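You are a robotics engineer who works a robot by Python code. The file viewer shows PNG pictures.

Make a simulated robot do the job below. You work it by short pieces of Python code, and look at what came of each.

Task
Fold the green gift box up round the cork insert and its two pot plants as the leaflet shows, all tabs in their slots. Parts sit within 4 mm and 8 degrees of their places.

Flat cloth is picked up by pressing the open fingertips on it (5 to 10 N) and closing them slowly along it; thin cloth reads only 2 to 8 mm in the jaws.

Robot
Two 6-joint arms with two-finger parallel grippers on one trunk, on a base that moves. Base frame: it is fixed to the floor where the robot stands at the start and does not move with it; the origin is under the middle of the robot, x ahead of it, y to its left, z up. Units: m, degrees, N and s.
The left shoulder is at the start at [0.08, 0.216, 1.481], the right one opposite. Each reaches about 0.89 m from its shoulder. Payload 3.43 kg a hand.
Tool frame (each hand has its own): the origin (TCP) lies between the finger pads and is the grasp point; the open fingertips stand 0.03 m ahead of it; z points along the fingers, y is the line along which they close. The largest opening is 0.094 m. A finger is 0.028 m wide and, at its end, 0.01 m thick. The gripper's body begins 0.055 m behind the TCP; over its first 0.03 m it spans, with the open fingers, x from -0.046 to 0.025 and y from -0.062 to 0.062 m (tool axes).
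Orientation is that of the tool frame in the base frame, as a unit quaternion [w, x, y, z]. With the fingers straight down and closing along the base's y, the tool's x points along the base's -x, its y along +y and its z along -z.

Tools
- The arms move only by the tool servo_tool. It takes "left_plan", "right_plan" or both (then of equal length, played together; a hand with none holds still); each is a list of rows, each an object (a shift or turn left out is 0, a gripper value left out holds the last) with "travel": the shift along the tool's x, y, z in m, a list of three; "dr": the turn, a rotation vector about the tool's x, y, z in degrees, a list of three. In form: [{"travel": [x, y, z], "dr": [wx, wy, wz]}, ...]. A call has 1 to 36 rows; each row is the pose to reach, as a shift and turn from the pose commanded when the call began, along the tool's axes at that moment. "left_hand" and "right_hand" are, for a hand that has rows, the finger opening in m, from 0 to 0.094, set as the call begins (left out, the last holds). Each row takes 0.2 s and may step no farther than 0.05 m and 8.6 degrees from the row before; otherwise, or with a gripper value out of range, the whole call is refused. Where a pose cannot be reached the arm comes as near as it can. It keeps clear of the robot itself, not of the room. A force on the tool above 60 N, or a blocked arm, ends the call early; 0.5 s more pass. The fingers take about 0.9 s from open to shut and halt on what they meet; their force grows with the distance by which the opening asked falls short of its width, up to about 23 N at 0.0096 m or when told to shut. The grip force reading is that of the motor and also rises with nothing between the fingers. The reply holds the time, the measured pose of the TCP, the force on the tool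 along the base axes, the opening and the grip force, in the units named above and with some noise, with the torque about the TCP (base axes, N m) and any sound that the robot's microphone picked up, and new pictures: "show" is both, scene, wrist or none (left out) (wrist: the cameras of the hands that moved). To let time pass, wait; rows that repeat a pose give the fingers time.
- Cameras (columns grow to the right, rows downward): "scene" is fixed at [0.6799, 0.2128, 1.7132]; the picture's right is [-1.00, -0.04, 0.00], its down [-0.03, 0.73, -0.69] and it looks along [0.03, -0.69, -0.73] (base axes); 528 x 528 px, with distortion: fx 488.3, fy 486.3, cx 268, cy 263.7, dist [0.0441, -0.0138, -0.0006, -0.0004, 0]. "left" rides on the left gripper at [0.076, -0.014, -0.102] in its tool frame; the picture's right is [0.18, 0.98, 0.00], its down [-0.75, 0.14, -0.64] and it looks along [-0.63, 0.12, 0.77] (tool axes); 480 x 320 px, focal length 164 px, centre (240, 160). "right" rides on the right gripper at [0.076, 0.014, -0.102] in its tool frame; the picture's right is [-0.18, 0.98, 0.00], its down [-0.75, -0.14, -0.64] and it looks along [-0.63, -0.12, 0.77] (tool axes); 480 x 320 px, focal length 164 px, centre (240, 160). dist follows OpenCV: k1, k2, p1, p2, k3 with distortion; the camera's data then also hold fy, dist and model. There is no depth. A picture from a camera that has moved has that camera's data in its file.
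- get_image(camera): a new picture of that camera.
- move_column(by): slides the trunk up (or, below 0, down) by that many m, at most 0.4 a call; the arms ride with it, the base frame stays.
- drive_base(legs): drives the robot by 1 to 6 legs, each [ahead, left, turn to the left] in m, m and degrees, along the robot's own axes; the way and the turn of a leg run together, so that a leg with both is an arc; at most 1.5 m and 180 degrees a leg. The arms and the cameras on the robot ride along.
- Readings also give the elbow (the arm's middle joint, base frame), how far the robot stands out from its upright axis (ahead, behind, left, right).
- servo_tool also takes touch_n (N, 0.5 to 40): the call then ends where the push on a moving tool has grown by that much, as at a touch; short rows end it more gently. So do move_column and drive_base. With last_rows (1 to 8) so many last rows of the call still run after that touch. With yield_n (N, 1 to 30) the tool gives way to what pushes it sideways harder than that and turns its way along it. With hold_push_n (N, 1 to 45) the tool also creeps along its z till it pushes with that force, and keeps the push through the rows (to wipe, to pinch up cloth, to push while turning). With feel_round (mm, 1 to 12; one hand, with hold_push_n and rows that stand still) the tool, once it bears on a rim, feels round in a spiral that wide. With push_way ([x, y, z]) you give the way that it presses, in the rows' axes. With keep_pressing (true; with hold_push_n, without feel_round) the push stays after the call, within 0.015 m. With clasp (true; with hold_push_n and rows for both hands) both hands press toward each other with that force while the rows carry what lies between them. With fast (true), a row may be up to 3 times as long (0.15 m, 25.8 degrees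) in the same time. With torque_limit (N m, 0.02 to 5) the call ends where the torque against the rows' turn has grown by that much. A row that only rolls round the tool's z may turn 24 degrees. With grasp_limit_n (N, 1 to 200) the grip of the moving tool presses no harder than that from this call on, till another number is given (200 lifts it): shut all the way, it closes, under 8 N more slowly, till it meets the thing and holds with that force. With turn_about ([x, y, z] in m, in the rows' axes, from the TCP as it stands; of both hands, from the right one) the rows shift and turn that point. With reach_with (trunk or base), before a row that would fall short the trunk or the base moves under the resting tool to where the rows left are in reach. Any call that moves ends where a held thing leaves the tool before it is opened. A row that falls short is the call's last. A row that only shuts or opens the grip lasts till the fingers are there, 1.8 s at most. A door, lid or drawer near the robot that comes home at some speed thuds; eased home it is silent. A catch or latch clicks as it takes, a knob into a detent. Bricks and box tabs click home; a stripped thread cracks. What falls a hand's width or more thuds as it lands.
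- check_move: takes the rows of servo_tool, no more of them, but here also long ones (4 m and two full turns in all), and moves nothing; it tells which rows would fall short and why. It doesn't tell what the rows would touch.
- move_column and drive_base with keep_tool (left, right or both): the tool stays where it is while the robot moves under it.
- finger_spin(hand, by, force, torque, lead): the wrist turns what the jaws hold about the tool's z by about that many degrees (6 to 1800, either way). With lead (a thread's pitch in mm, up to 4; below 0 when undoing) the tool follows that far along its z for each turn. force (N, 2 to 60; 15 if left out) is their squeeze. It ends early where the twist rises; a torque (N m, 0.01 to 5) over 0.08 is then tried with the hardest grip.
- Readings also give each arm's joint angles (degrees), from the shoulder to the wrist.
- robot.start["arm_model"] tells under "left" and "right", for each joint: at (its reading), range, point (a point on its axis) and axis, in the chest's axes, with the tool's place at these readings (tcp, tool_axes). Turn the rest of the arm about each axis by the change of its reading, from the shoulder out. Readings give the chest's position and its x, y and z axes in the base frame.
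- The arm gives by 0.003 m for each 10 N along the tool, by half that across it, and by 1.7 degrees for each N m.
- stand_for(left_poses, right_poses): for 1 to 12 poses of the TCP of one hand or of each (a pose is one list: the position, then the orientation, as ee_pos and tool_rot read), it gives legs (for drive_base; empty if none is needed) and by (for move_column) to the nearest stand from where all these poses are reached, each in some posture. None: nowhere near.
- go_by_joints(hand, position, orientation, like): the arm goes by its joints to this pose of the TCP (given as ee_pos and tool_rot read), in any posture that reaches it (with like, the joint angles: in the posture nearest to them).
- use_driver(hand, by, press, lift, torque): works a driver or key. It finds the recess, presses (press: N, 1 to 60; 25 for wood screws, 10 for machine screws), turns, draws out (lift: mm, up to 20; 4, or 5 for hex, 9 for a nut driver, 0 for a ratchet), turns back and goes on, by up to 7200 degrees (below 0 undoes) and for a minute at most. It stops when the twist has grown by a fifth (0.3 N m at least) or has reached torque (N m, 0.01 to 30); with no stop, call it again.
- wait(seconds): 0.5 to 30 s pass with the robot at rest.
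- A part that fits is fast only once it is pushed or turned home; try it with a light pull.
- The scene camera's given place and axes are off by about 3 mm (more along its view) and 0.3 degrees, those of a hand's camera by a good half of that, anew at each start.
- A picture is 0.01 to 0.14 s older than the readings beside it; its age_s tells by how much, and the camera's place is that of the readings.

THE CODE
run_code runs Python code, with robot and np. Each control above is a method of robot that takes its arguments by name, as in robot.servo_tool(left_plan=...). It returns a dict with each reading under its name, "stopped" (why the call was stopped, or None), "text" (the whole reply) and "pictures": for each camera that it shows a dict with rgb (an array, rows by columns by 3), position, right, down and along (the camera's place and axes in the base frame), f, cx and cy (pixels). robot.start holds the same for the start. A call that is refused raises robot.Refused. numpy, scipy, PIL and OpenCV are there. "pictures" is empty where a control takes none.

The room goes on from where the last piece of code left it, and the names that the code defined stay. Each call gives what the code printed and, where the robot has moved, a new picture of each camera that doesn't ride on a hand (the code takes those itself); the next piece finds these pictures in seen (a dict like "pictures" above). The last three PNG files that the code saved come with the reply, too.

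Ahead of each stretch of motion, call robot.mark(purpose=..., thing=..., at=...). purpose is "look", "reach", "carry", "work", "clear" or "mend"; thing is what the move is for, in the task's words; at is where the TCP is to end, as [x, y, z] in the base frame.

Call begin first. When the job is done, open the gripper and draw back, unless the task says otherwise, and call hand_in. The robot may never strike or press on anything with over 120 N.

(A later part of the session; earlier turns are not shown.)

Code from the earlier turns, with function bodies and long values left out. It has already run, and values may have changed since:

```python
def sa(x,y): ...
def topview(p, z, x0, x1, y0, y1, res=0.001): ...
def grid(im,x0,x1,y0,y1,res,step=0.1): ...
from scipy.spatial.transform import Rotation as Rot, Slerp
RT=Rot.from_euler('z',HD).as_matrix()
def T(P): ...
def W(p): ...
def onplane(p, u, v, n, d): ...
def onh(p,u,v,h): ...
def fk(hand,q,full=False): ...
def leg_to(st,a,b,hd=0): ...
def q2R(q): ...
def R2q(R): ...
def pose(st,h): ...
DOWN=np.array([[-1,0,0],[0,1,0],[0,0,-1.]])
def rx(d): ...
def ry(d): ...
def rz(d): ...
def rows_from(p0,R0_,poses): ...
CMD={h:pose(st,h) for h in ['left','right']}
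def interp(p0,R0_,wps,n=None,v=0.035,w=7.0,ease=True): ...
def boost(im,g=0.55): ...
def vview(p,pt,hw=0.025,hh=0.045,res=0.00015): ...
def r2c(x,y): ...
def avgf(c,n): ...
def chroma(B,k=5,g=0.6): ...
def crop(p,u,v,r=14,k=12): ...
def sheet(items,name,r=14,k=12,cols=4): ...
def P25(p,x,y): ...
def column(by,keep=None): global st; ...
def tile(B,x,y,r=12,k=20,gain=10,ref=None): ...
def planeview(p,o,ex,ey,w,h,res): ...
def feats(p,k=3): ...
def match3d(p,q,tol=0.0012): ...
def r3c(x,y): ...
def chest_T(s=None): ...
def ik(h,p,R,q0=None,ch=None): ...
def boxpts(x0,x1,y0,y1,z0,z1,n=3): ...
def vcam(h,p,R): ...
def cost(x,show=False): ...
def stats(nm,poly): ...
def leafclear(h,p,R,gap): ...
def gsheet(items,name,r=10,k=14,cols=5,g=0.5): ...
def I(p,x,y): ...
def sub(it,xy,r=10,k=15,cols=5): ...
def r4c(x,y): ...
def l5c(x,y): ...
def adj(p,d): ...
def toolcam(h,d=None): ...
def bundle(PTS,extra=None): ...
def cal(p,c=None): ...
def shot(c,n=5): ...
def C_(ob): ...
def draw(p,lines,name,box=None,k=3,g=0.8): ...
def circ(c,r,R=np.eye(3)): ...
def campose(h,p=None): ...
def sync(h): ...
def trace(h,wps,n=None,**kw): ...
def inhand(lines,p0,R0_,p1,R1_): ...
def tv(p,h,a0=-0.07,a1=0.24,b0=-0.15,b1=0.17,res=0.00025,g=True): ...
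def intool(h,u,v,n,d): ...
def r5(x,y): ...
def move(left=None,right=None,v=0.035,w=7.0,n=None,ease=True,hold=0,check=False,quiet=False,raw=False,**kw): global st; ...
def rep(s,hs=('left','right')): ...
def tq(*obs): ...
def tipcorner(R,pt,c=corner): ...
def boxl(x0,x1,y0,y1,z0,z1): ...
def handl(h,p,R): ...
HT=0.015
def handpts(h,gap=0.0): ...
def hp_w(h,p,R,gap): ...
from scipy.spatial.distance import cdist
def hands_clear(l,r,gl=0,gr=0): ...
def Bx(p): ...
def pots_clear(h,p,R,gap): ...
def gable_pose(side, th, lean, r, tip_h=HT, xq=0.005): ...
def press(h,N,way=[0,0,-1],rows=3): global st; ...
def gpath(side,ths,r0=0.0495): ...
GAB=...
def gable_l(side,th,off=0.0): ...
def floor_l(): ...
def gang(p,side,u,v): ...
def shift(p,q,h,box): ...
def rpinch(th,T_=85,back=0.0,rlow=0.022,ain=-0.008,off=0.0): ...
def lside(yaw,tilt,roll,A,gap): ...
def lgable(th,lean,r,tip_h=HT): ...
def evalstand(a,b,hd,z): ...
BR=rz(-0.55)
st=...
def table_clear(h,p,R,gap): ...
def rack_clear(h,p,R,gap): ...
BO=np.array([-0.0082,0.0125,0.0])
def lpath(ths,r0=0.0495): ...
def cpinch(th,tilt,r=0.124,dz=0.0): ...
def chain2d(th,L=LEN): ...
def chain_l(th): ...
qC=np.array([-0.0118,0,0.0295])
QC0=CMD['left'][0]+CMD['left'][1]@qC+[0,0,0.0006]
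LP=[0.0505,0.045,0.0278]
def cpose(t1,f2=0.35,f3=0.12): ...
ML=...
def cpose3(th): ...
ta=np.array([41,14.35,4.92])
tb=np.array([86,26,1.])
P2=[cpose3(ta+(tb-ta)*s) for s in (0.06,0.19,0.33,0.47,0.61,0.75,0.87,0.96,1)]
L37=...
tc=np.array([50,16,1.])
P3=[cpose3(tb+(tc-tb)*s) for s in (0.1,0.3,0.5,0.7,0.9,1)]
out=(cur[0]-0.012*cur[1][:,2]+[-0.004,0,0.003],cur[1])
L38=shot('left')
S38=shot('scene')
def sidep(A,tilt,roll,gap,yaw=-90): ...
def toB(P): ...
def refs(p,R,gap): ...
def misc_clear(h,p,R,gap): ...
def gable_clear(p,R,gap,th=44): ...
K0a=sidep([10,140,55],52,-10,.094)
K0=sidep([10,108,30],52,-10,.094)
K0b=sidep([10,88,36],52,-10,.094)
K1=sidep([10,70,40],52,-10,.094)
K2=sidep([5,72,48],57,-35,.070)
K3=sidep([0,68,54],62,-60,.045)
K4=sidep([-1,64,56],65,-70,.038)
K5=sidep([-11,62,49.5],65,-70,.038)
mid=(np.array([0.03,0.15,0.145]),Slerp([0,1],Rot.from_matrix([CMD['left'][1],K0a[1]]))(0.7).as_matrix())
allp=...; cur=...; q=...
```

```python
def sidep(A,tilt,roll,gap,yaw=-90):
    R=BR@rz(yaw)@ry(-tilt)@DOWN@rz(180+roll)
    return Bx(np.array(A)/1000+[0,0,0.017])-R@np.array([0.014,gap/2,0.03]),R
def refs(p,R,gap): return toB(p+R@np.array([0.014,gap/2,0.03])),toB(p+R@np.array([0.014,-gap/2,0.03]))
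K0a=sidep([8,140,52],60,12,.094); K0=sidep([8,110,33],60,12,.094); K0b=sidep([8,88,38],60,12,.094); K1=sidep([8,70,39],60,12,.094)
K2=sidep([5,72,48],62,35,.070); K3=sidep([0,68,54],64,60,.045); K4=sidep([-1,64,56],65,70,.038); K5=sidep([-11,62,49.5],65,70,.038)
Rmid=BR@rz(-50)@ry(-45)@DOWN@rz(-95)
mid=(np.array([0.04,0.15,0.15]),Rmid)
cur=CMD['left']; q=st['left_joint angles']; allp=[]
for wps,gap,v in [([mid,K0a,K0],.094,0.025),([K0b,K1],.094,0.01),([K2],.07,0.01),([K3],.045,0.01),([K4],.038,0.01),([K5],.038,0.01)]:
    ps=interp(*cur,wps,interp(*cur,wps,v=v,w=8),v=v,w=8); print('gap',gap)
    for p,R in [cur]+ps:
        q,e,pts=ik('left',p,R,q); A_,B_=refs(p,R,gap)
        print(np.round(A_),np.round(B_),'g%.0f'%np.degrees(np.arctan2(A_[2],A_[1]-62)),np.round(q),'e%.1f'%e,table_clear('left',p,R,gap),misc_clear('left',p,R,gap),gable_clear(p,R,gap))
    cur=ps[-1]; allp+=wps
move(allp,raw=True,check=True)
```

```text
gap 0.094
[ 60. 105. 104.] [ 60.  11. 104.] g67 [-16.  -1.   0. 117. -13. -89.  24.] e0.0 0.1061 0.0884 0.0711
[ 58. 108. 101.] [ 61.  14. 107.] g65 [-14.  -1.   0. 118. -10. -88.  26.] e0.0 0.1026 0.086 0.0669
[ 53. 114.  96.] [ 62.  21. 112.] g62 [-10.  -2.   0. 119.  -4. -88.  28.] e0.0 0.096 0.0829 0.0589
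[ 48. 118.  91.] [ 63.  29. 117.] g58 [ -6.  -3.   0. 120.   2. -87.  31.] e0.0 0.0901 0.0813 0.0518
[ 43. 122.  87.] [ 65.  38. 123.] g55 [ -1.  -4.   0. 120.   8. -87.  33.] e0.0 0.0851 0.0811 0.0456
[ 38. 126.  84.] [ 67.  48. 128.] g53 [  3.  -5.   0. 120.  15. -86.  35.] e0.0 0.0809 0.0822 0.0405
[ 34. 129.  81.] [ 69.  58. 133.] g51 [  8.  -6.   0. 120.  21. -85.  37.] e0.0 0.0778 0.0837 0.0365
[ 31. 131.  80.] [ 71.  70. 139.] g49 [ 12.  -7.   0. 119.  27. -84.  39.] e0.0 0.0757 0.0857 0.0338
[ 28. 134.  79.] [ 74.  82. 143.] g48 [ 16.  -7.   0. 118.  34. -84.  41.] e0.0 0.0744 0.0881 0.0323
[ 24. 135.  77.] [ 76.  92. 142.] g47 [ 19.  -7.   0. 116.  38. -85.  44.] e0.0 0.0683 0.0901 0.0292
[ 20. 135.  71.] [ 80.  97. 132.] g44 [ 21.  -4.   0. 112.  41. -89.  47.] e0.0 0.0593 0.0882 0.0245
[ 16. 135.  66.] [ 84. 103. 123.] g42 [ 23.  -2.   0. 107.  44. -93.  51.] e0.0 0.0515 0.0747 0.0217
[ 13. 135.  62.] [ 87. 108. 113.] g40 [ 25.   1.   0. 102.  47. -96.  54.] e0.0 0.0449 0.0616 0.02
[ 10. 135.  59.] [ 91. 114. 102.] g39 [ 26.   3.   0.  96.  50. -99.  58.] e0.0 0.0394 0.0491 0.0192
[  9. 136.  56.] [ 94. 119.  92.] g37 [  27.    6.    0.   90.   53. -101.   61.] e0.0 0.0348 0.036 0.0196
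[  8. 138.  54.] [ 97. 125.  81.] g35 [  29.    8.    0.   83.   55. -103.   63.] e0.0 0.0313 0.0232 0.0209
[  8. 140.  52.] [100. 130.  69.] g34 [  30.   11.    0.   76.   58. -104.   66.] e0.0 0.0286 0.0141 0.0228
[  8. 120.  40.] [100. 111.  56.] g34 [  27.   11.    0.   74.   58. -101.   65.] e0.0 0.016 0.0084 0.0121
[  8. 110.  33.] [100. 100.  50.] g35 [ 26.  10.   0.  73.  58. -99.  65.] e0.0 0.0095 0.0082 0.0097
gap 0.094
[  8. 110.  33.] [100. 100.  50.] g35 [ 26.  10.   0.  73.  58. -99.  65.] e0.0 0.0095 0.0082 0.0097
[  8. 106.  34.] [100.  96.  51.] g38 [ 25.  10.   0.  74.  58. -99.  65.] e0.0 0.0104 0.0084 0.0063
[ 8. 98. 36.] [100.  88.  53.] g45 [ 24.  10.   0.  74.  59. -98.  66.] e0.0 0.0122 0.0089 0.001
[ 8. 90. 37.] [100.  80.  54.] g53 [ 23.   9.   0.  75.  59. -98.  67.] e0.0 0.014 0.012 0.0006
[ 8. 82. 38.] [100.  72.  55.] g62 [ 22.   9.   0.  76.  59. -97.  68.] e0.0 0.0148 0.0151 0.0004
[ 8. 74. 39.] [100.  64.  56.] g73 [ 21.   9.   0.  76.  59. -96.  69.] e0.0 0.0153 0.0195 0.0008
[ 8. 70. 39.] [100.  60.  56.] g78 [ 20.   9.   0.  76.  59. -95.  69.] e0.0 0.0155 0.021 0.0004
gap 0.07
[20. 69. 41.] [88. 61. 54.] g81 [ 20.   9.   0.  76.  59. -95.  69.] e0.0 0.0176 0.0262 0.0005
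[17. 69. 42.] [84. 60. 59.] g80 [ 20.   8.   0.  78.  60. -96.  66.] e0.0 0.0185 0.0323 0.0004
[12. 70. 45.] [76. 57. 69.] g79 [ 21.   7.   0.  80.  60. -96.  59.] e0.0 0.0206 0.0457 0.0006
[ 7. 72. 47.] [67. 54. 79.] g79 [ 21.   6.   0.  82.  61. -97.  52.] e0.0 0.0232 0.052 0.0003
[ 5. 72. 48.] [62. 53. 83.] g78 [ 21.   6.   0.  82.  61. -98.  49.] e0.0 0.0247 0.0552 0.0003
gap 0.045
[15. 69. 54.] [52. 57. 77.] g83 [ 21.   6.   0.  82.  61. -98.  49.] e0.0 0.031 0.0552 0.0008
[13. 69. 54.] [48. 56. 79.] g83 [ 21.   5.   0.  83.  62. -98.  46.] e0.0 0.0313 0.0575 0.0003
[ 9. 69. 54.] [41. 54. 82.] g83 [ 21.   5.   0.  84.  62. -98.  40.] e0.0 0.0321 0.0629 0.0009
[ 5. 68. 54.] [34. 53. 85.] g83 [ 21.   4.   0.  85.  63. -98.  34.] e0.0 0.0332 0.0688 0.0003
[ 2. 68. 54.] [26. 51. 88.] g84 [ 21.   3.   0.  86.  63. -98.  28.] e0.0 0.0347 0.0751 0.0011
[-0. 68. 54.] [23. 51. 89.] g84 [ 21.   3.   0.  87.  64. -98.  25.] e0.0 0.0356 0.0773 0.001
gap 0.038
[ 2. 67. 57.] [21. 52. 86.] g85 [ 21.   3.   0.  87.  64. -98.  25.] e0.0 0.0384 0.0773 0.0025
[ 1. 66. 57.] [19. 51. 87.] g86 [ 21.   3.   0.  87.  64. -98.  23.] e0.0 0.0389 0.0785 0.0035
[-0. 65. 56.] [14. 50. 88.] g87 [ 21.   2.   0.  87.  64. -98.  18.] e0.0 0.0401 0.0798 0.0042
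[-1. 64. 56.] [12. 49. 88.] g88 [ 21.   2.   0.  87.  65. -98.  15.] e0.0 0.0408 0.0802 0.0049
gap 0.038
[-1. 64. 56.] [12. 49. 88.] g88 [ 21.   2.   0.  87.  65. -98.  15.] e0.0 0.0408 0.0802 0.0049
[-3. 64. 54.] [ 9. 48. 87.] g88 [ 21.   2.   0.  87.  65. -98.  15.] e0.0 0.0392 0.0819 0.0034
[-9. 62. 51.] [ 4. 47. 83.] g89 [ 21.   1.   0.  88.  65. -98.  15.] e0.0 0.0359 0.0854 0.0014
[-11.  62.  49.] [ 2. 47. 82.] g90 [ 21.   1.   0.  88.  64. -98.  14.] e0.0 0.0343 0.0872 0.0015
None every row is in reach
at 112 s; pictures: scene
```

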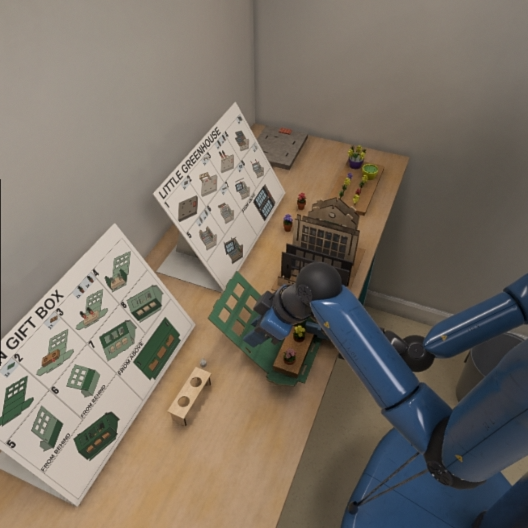

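```python
K0a=sidep([7,140,52],60,9,.094,-93); K0=sidep([7,110,33],60,9,.094,-93); K0b=sidep([8,88,38],60,9,.094,-93); K1=sidep([8,70,39],60,9,.094,-93)
K2=sidep([5,72,48],62,35,.070,-91)
print([(misc_clear('left',*k,.094),table_clear('left',*k,.094)) for k in (K0a,K0,K0b,K1)],refs(*K1,.094))
print('bench',onh(*C_(sa(302,575)),HT),onh(*C_(sa(180,777)),HT))
robot.mark(purpose='reach',thing='left gable and roof of the gift box',at=W(K0[0]).tolist())
if move([mid,K0a,K0],v=0.025,w=8,check=True):
    move([mid,K0a,K0],v=0.025,w=8,left_hand=0.094,grasp_limit_n=200)
    L39=shot('left'); S39=shot('scene')
    draw(L39,ML+chain_l([38,10,0,0]),'l.png',None,2.5,0.7)
    draw(S39,ML+chain_l([38,10,0,0]),'b.png',(170,250,370,440),5.5,0.7);
```

```text
[(0.0123, 0.0287), (0.0076, 0.0097), (0.0093, 0.0147), (0.0179, 0.0157)] (array([ 8., 70., 39.]), array([100.3307,  57.7986,  51.7348]))
bench [0.1313 0.1487 0.015 ] [0.1371 0.2453 0.015 ]
18 every row is in reach
left p [0.051  0.1507 0.0595] err [0.8 2.1 0.2] rot [ 0.2 -0.   0.3] F [ 0.3 -0.2 -0.5] gap 0.0941 grip 0.2 q [25.7, 11.5, 0.0, 71.4, 57.3, -101.0, 66.1]
t 115.7 stopped None chest [-0.4712  0.0319  0.5857] {}
at 116 s; pictures: scene, l.png, b.png
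```

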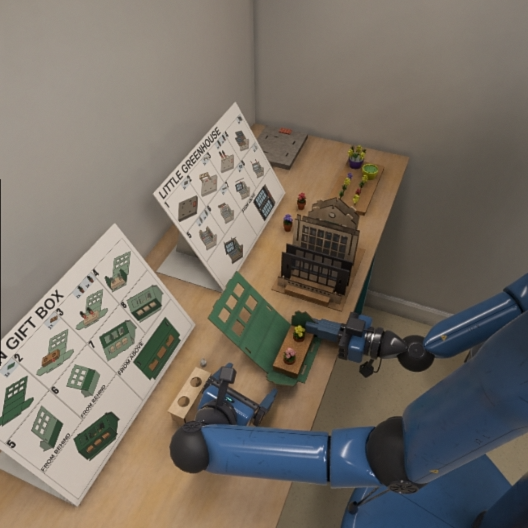

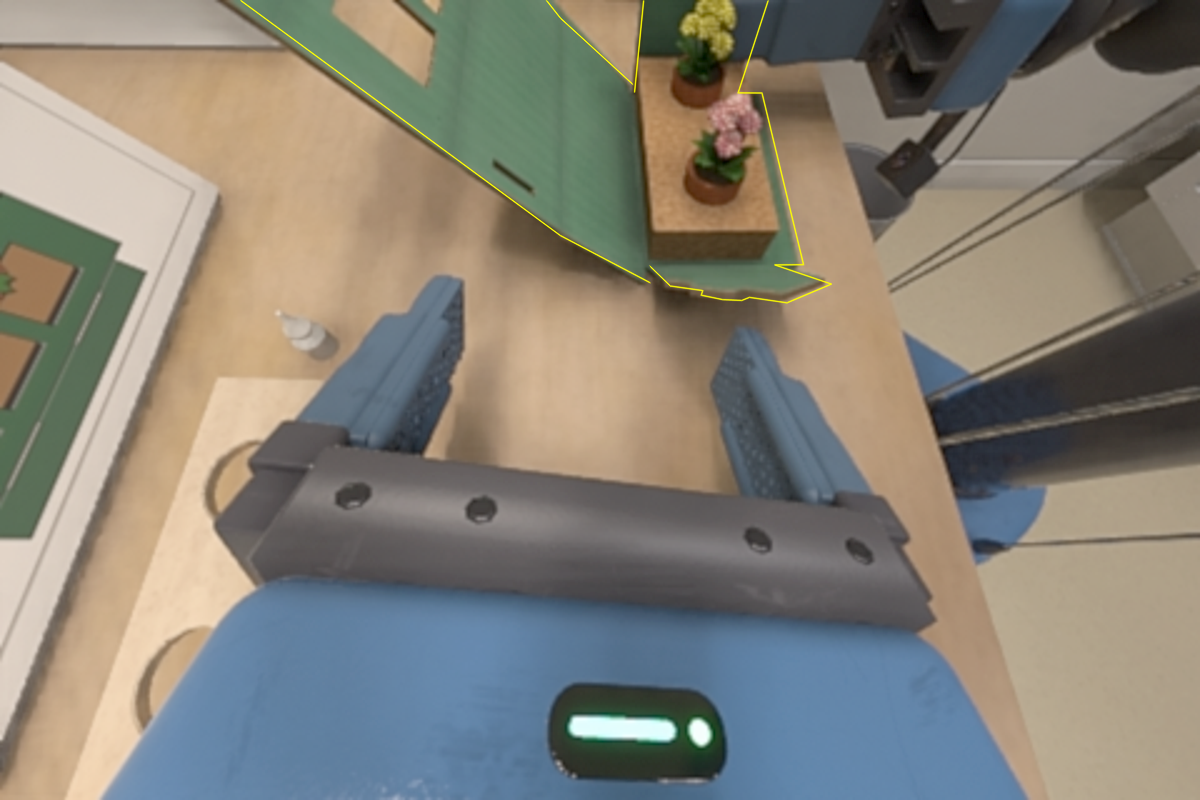

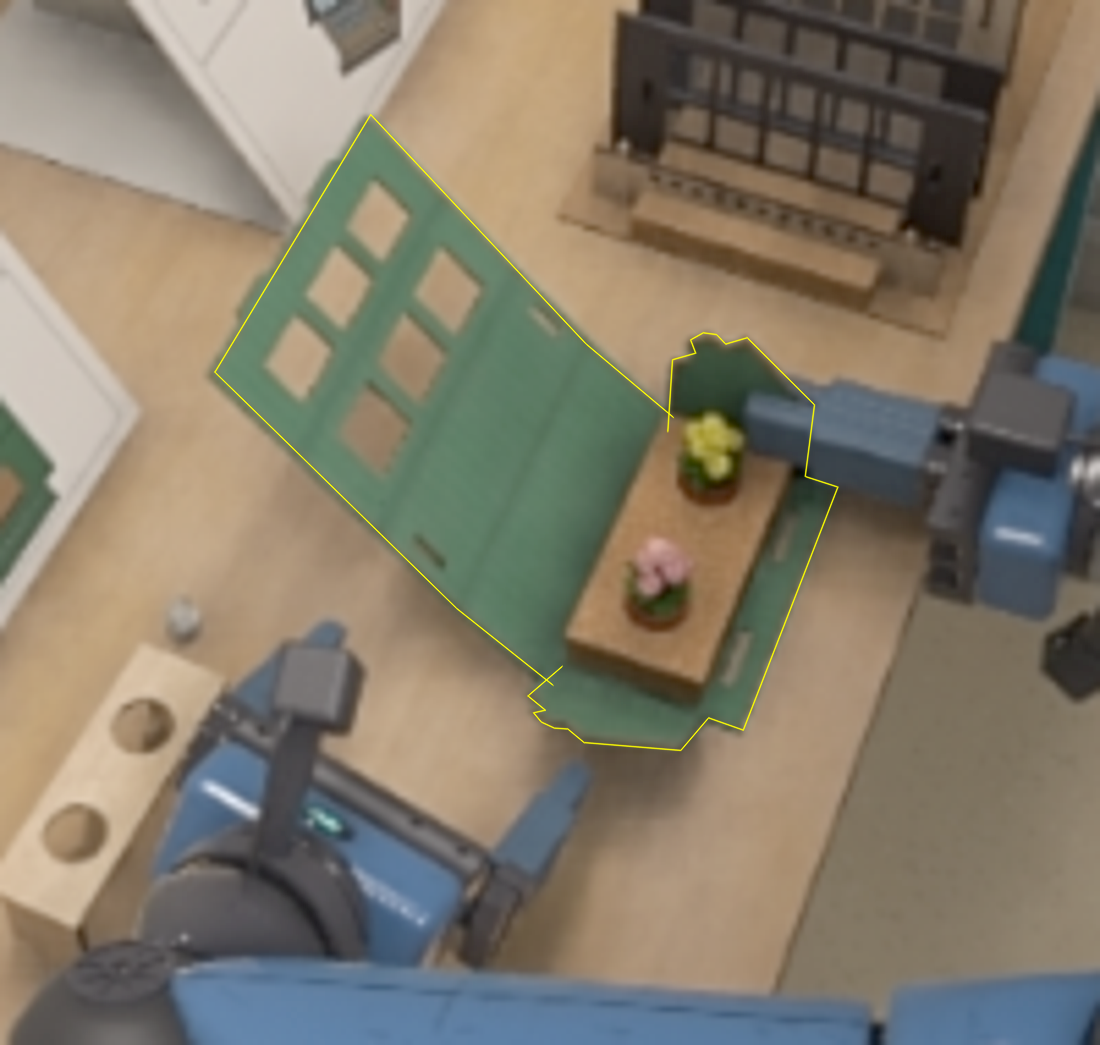

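```python
CMD['left']=(CMD['left'][0]+[0.0003,0.001,0],CMD['left'][1])
robot.mark(purpose='work',thing='left gable and back wall of the gift box',at=W(K3[0]).tolist())
move([K0b,K1],v=0.008)
L40=shot('left'); A_,B_=refs(*campose('left'),st['left_finger_gap']); print(A_,B_)
draw(L40,[gable_l(1,78),gable_l(-1,90),floor_l()]+chain_l([38,10,0,0]),'a.png',(100,0,380,200),4,0.7)
if B_[1]<62 and np.linalg.norm(st['left_contact_force'])<4:
    move([K2],v=0.008,w=5,left_hand=0.070,hold=2)
    A_,B_=refs(*campose('left'),st['left_finger_gap']); print(A_,B_,st.get('right_mean force'),st['right_ft_torque'])
    L41=shot('left'); S41=shot('scene')
    M=[gable_l(1,78),gable_l(-1,90),floor_l()]+chain_l([64,14,0,0])
    draw(L41,M,'l.png',(100,0,380,200),4,0.7); draw(S41,M,'b.png',(190,240,370,420),6,0.7)
```

```text
left p [0.0526 0.1095 0.0655] err [1.8 0.9 0.1] rot [ 0.2 -0.   0.2] F [-0.1 -0.3 -0.7] gap 0.0941 grip 0.0 q [20.1, 10.2, 0.0, 74.2, 58.6, -97.1, 70.3]
t 117.4 stopped None chest [-0.4712  0.0319  0.5857] {}
[ 9.806  70.8078 38.9836] [102.2824  58.9075  51.6844]
left p [0.0343 0.105  0.0863] err [-0.5 -0.9 -0.4] rot [ 0.2 -0.1  0.2] Fm [ 1.2  0.7 -0.5] gap 0.0698 grip 0.0 q [20.6, 6.0, 0.0, 82.2, 61.2, -97.9, 48.6]
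t 119.3 stopped None chest [-0.471   0.032   0.5857] {}
[ 4.7066 71.0114 47.5299] [61.5441 51.2978 82.9264] [-0.94, -0.21, -0.11] [0.03, -0.09, 0.08]
at 119 s; pictures: scene, a.png, l.png, b.png
```

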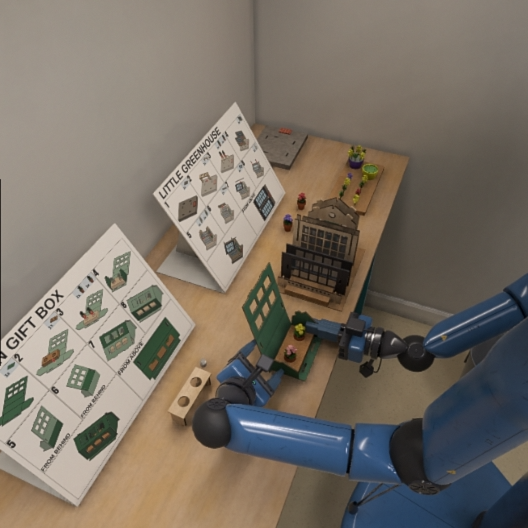

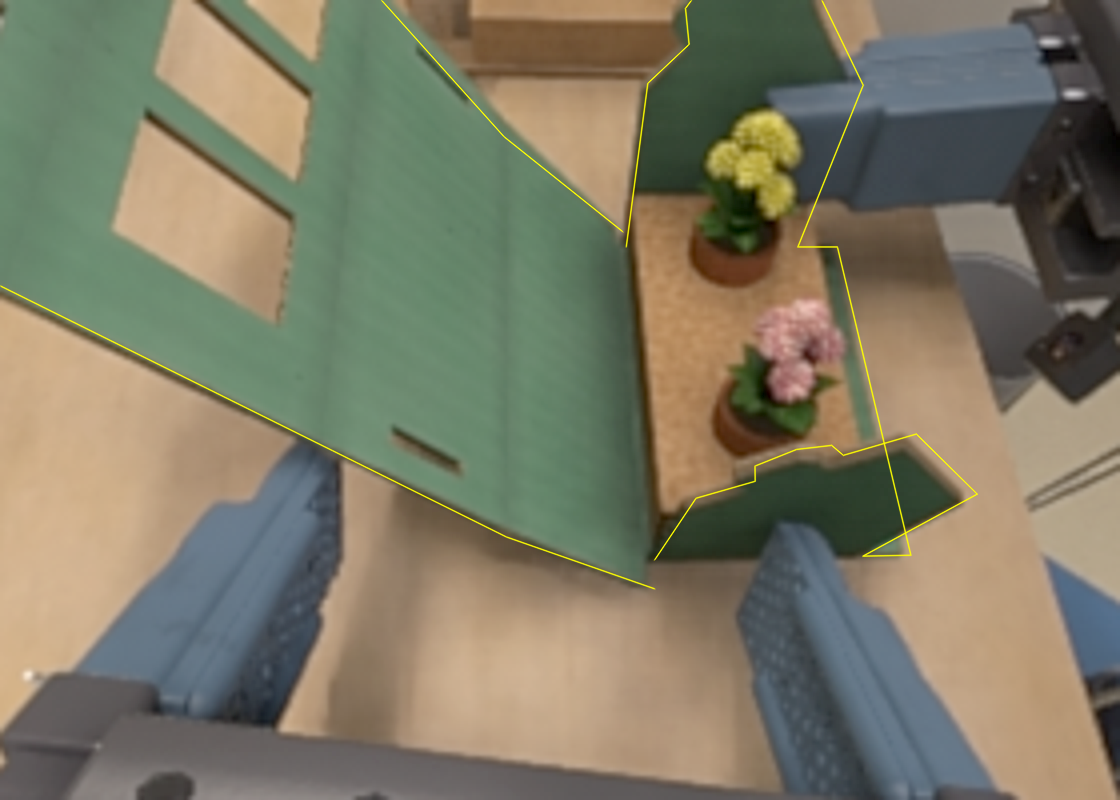

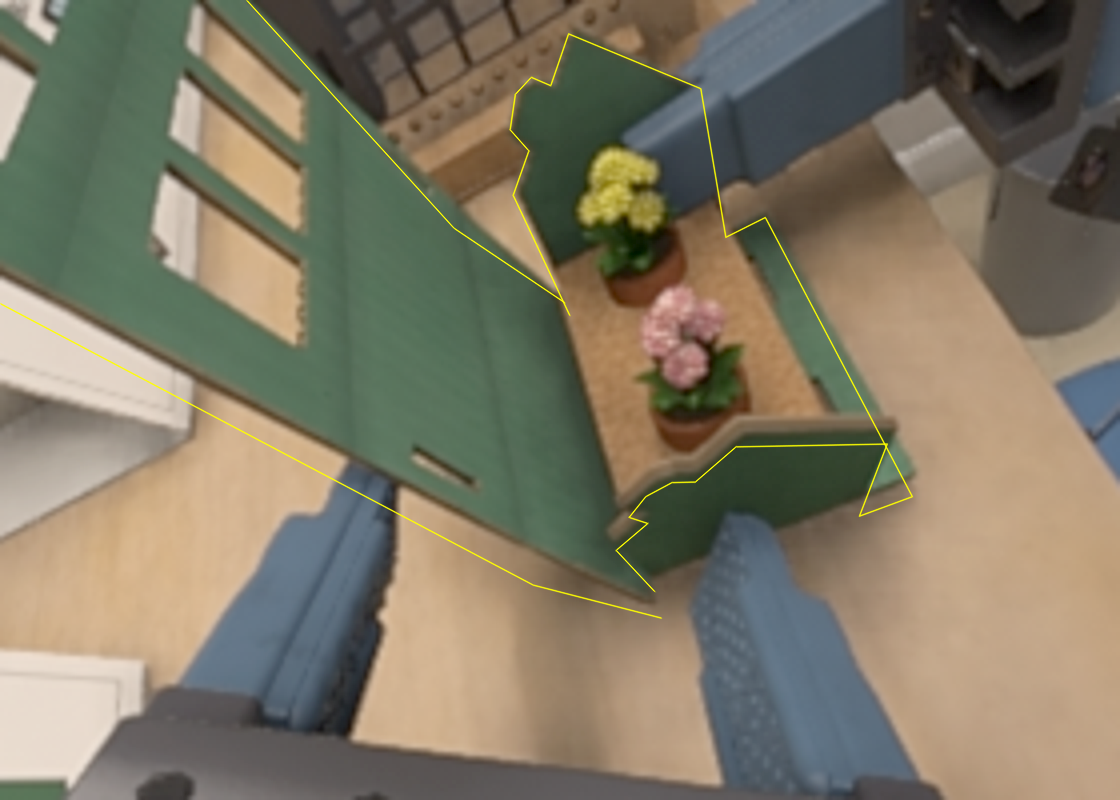

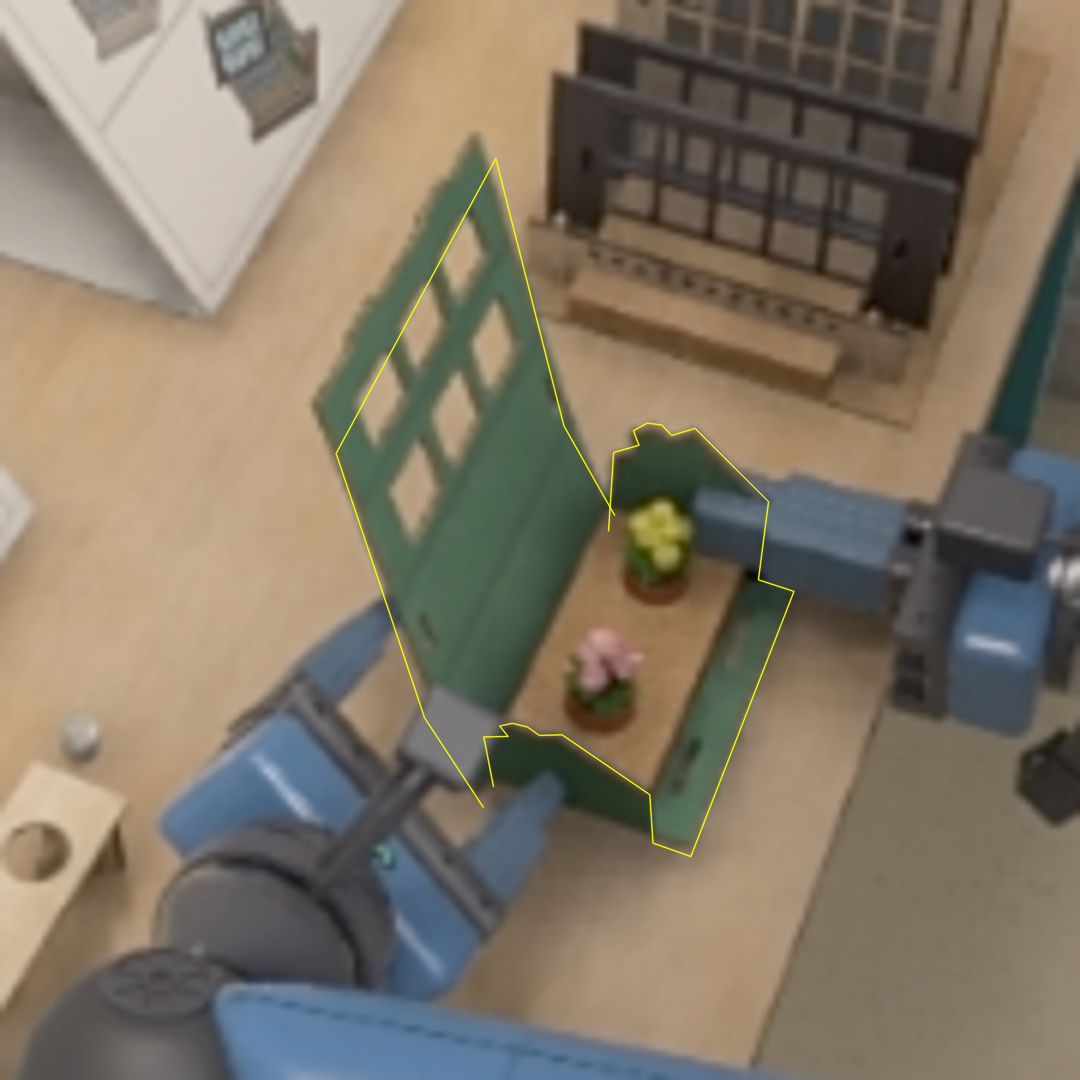

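```python
K3=sidep([0,68,52],64,60,.045)
move([K3],v=0.008,w=5,left_hand=0.045,hold=2)
def state(M,tag=''):
    global Lc,Sc,Rc2
    A_,B_=refs(*campose('left'),st['left_finger_gap']); print('A',A_,'B',B_,'right F',np.round(np.array(st.get('right_mean force',st['right_contact_force']))@RT,1),np.round(np.array(st['right_ft_torque'])@RT,2),st['right_finger_gap'])
    Lc=shot('left'); Sc=shot('scene'); Rc2=shot('right',10)
    draw(Lc,M,'l.png',(120,0,360,190),5,0.6); draw(Sc,M,'b.png',(210,230,380,410),6,0.7); draw(Rc2,M,'r.png',(290,90,390,190),10,0.5)
state([gable_l(1,84),gable_l(-1,90),floor_l()]+chain_l([86,20,0,0]))
```

```text
left p [0.0159 0.1025 0.094 ] err [-0.1  0.7  0.6] rot [ 0.  -0.2  0.3] Fm [ 4.   1.2 -1.2] gap 0.0451 grip 0.4 q [21.2, 2.3, 0.0, 86.7, 63.5, -98.0, 24.8]
t 121.0 stopped None chest [-0.471   0.0319  0.5857] {}
A [ 0.052  68.616  52.4829] B [22.5952 51.6058 87.6464] right F [-4.  -1.7  0.5] [ 0.13 -0.23  0.37] 0.0024
at 121 s; pictures: scene, l.png, b.png, r.png
```

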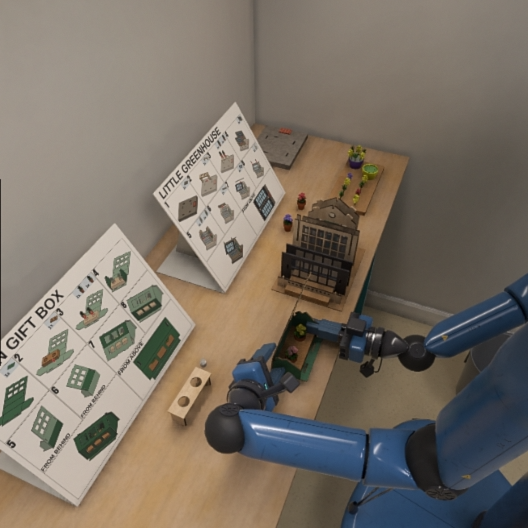

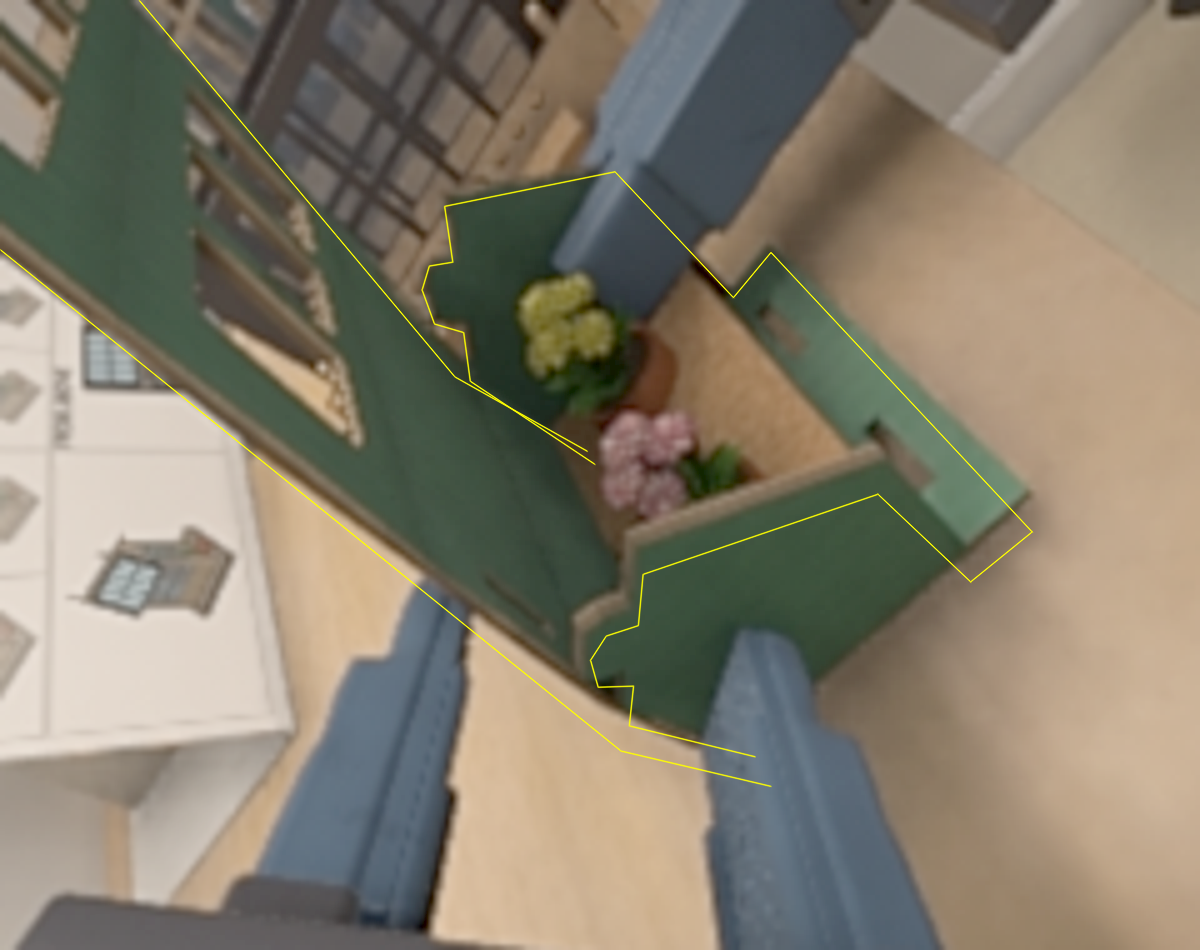

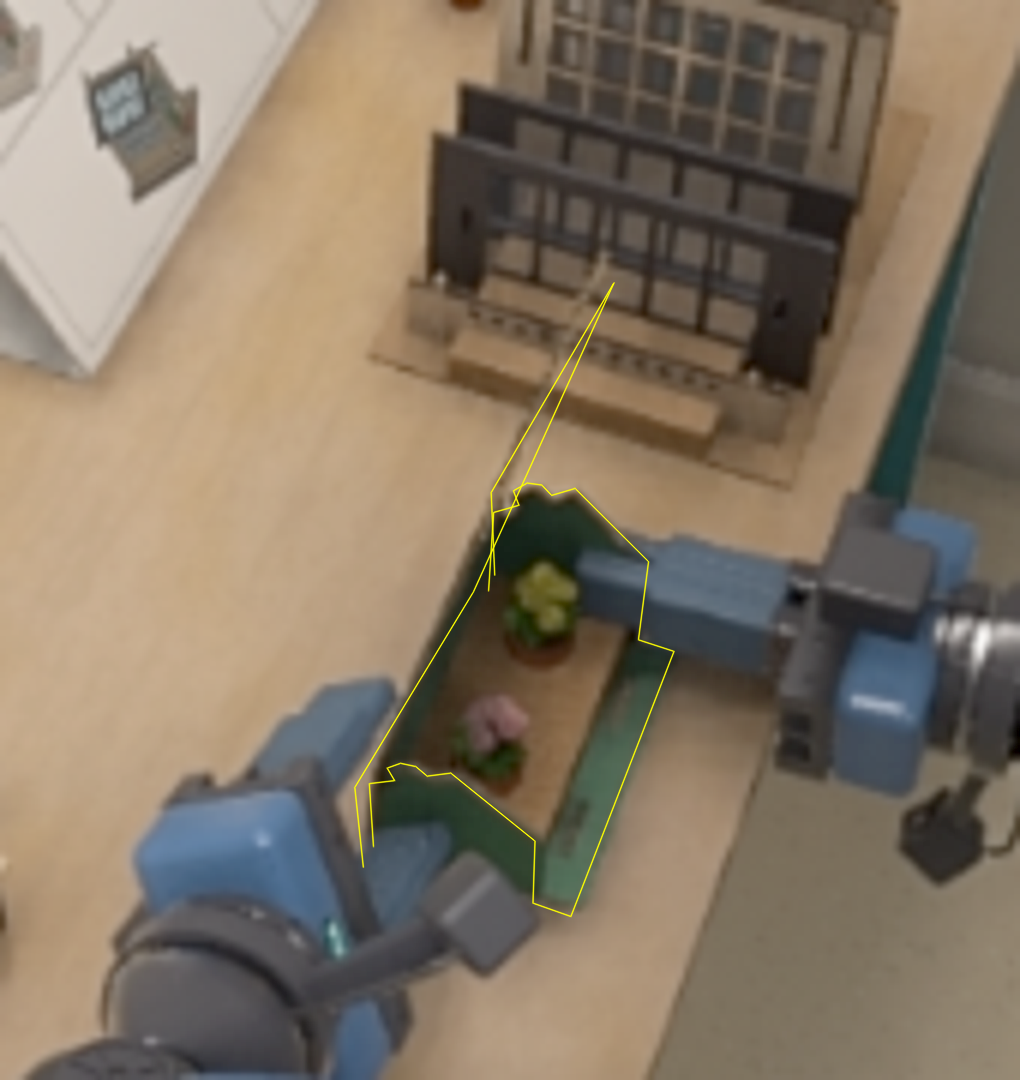

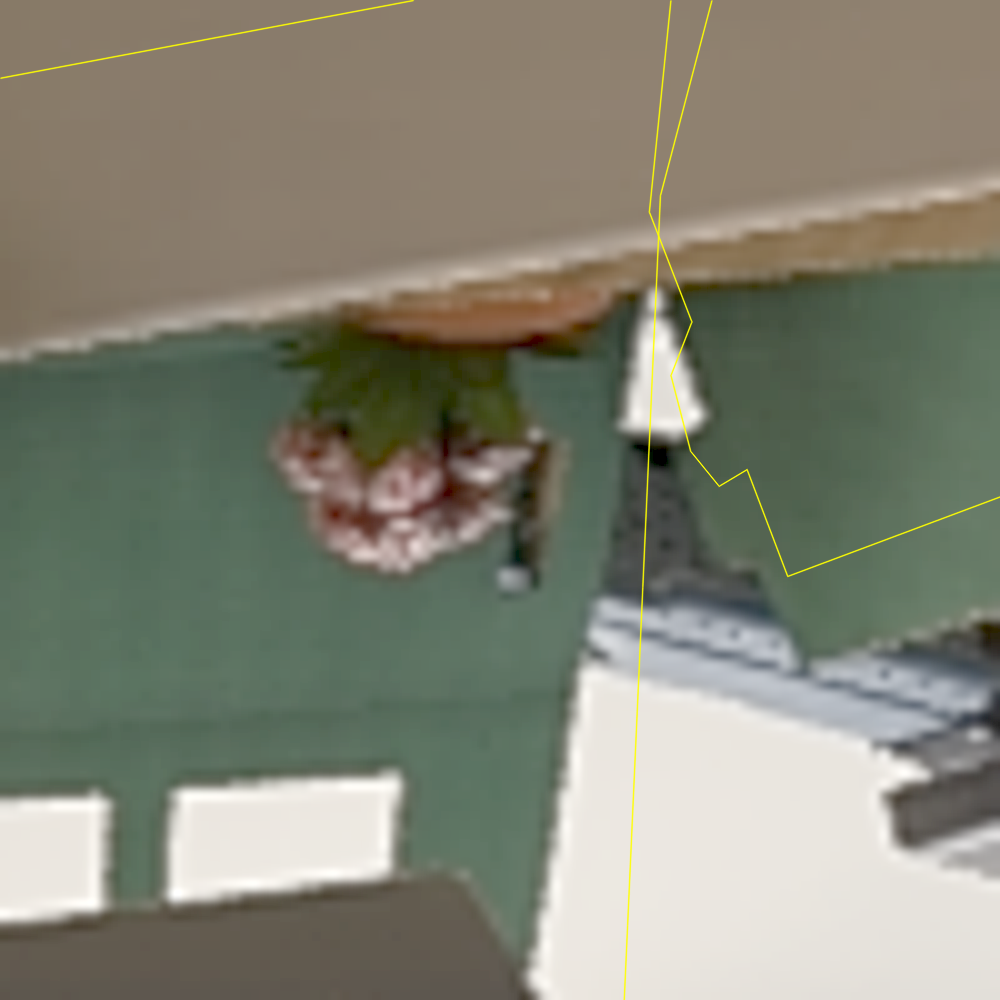

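```python
M = floor_l()+gable_l(1,90)+gable_l(-1,90)+chain_l([88,20,0,0])
state(M)
```

```text
A [ 0.052  68.616  52.4829] B [22.5952 51.6058 87.6464] right F [-4.  -1.7  0.5] [ 0.13 -0.23  0.37] 0.0024
at 121 s; pictures: l.png, b.png, r.png
```

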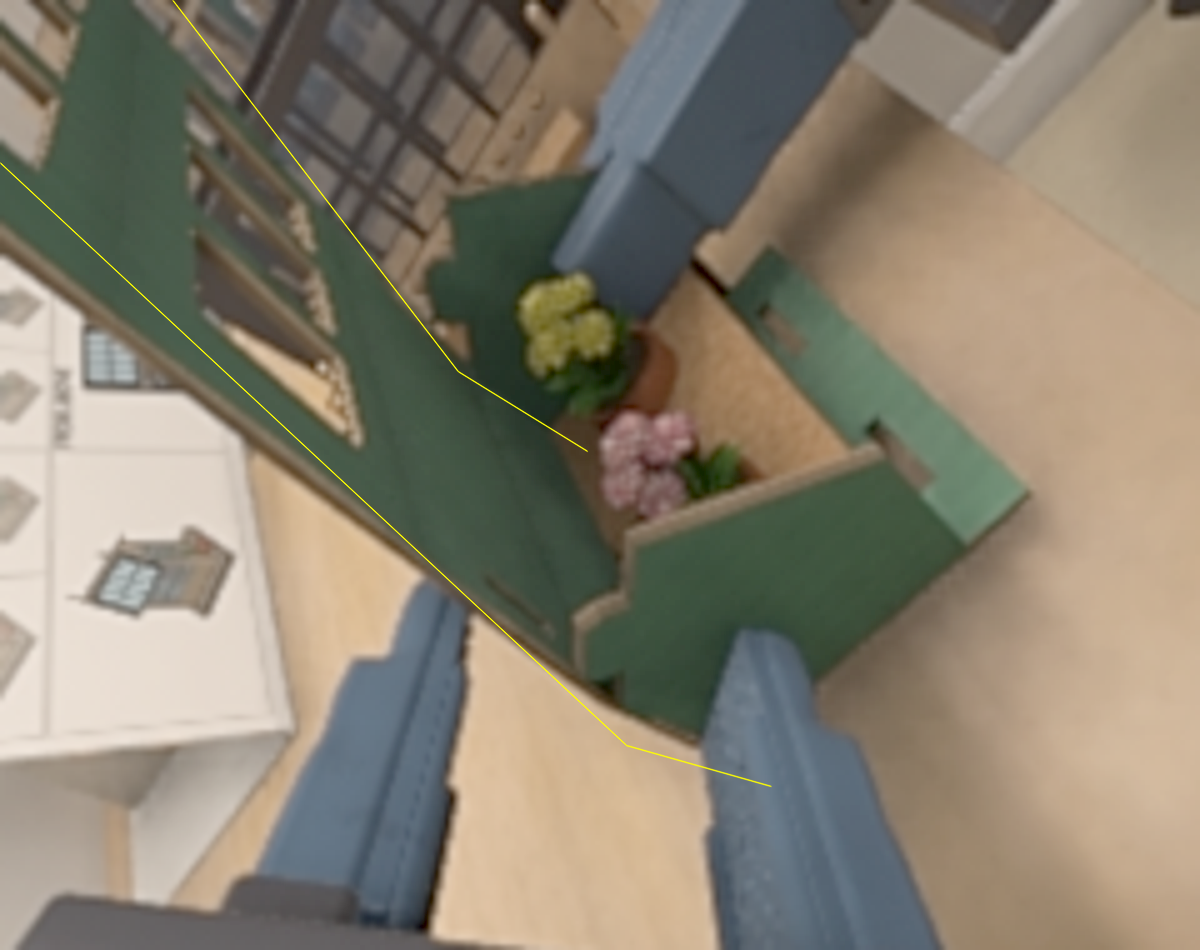

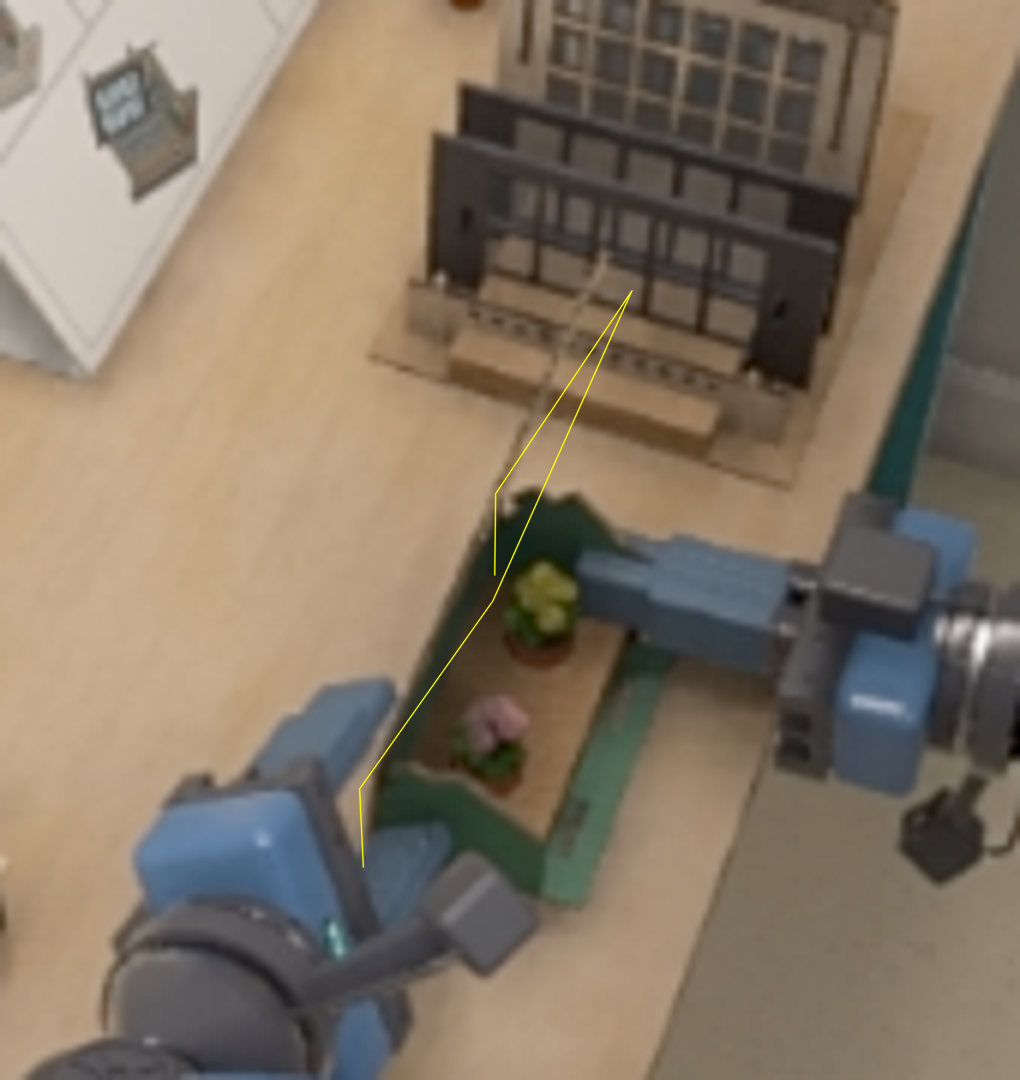

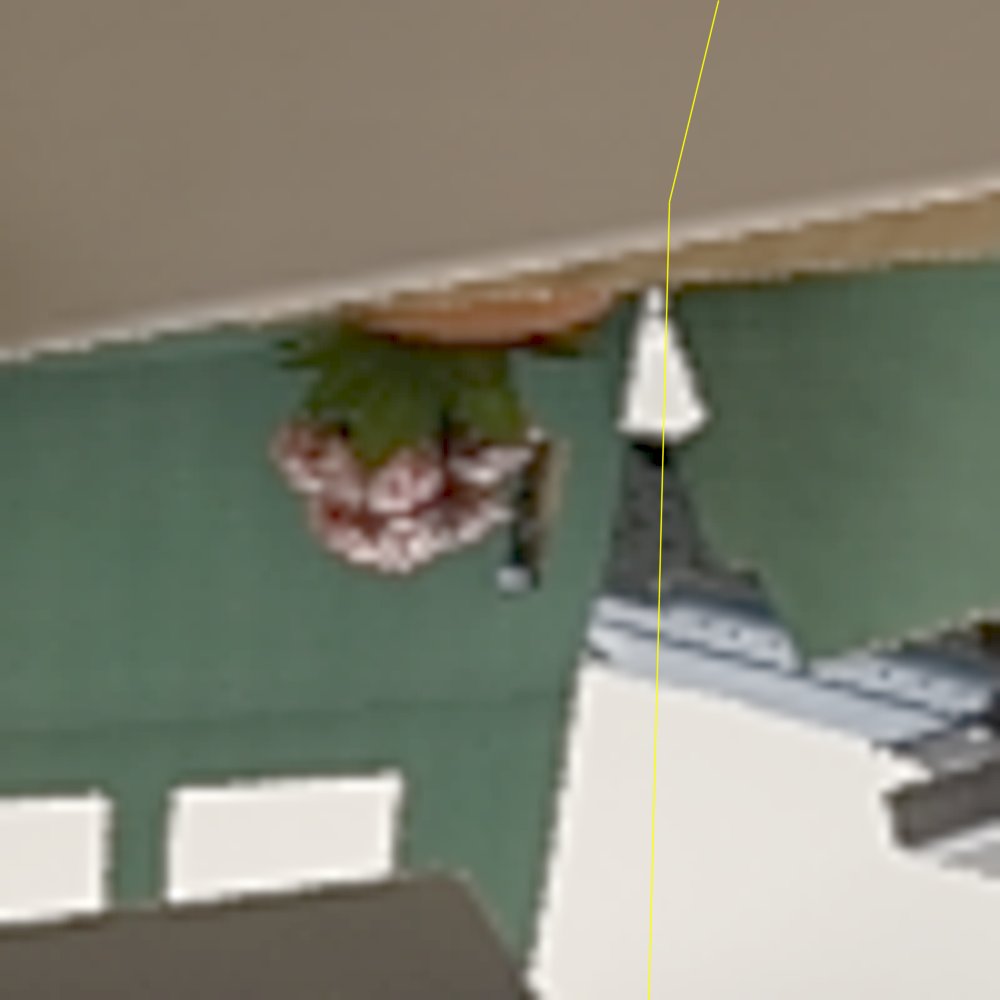

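```python
print(GAB)
print(st.keys())
print(st['text'])
M = [floor_l(),gable_l(1,82),gable_l(-1,90)]+chain_l([88,20,0,0])
draw(Lc,M,'l.png',(160,20,340,170),7,0.6); draw(Sc,M,'b.png',(240,290,340,400),10,0.7);draw(Rc2,M,'r.png',(120,20,420,220),4,0.5);
```

```text
[(-0.03, 0), (-0.03, 0.0495), (0, 0.0785), (0.0085, 0.0703), (0.0125, 0.0745), (0.018, 0.073), (0.023, 0.066), (0.0205, 0.0585), (0.03, 0.0495), (0.03, 0)]
dict_keys(['stopped', 'text', 'time', 'left_ee_pos', 'left_tool_rot', 'left_contact_force', 'left_mean force', 'left_ft_torque', 'left_finger_gap', 'left_grasp_force', 'left_joint angles', 'left_elbow', 'right_ee_pos', 'right_tool_rot', 'right_contact_force', 'right_mean force', 'right_ft_torque', 'right_finger_gap', 'right_grasp_force', 'right_joint angles', 'right_elbow', "left joints allow a turn about the tool's z of", 'trunk travel left (down, up)', 'robot x, y, heading', 'stands out', 'chest position', 'chest axes', 'pictures'])
time: 121.0
left_ee_pos: [0.6904, -0.2995, 0.8779]
left_tool_rot: [-0.221, -0.076, 0.845, -0.481]
left_contact_force: [4.3, 0.6, -1.2]
left_mean force: [4.12, -0.2, -1.2]
left_ft_torque: [0.05, 0.01, 0.12]
left_finger_gap: 0.0451
left_grasp_force: 0.4
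left_joint angles: [21.2, 2.3, 0.0, 86.7, 63.5, -98.0, 24.8]
left_elbow: [0.4402, -0.0709, 1.0104]
right_ee_pos: [0.5823, -0.4194, 0.8411]
right_tool_rot: [0.667, 0.125, 0.725, -0.112]
right_contact_force: [-3.4, 0.2, 1.6]
right_mean force: [-4.31, -0.25, 0.51]
right_ft_torque: [0.05, -0.26, 0.37]
right_finger_gap: 0.0024
right_grasp_force: 22.8
right_joint angles: [-50.4, -12.7, 0.0, 81.0, -108.7, -40.9, 118.2]
right_elbow: [0.1225, -0.441, 1.011]
left joints allow a turn about the tool's z of: [190.0, -140.0]
trunk travel left (down, up): [-0.703, 0.137]
robot x, y, heading: [0.2086, -0.1984, -31.3]
stands out: [0.499, 0.404, 0.407, 0.336]
chest position: [0.2067, -0.2027, 1.3707]
chest axes: [[0.8536, -0.5209, -0.0003], [0.5209, 0.8536, 0.0], [0.0003, -0.0001, 1.0]]
at 121 s; pictures: l.png, b.png, r.png
```

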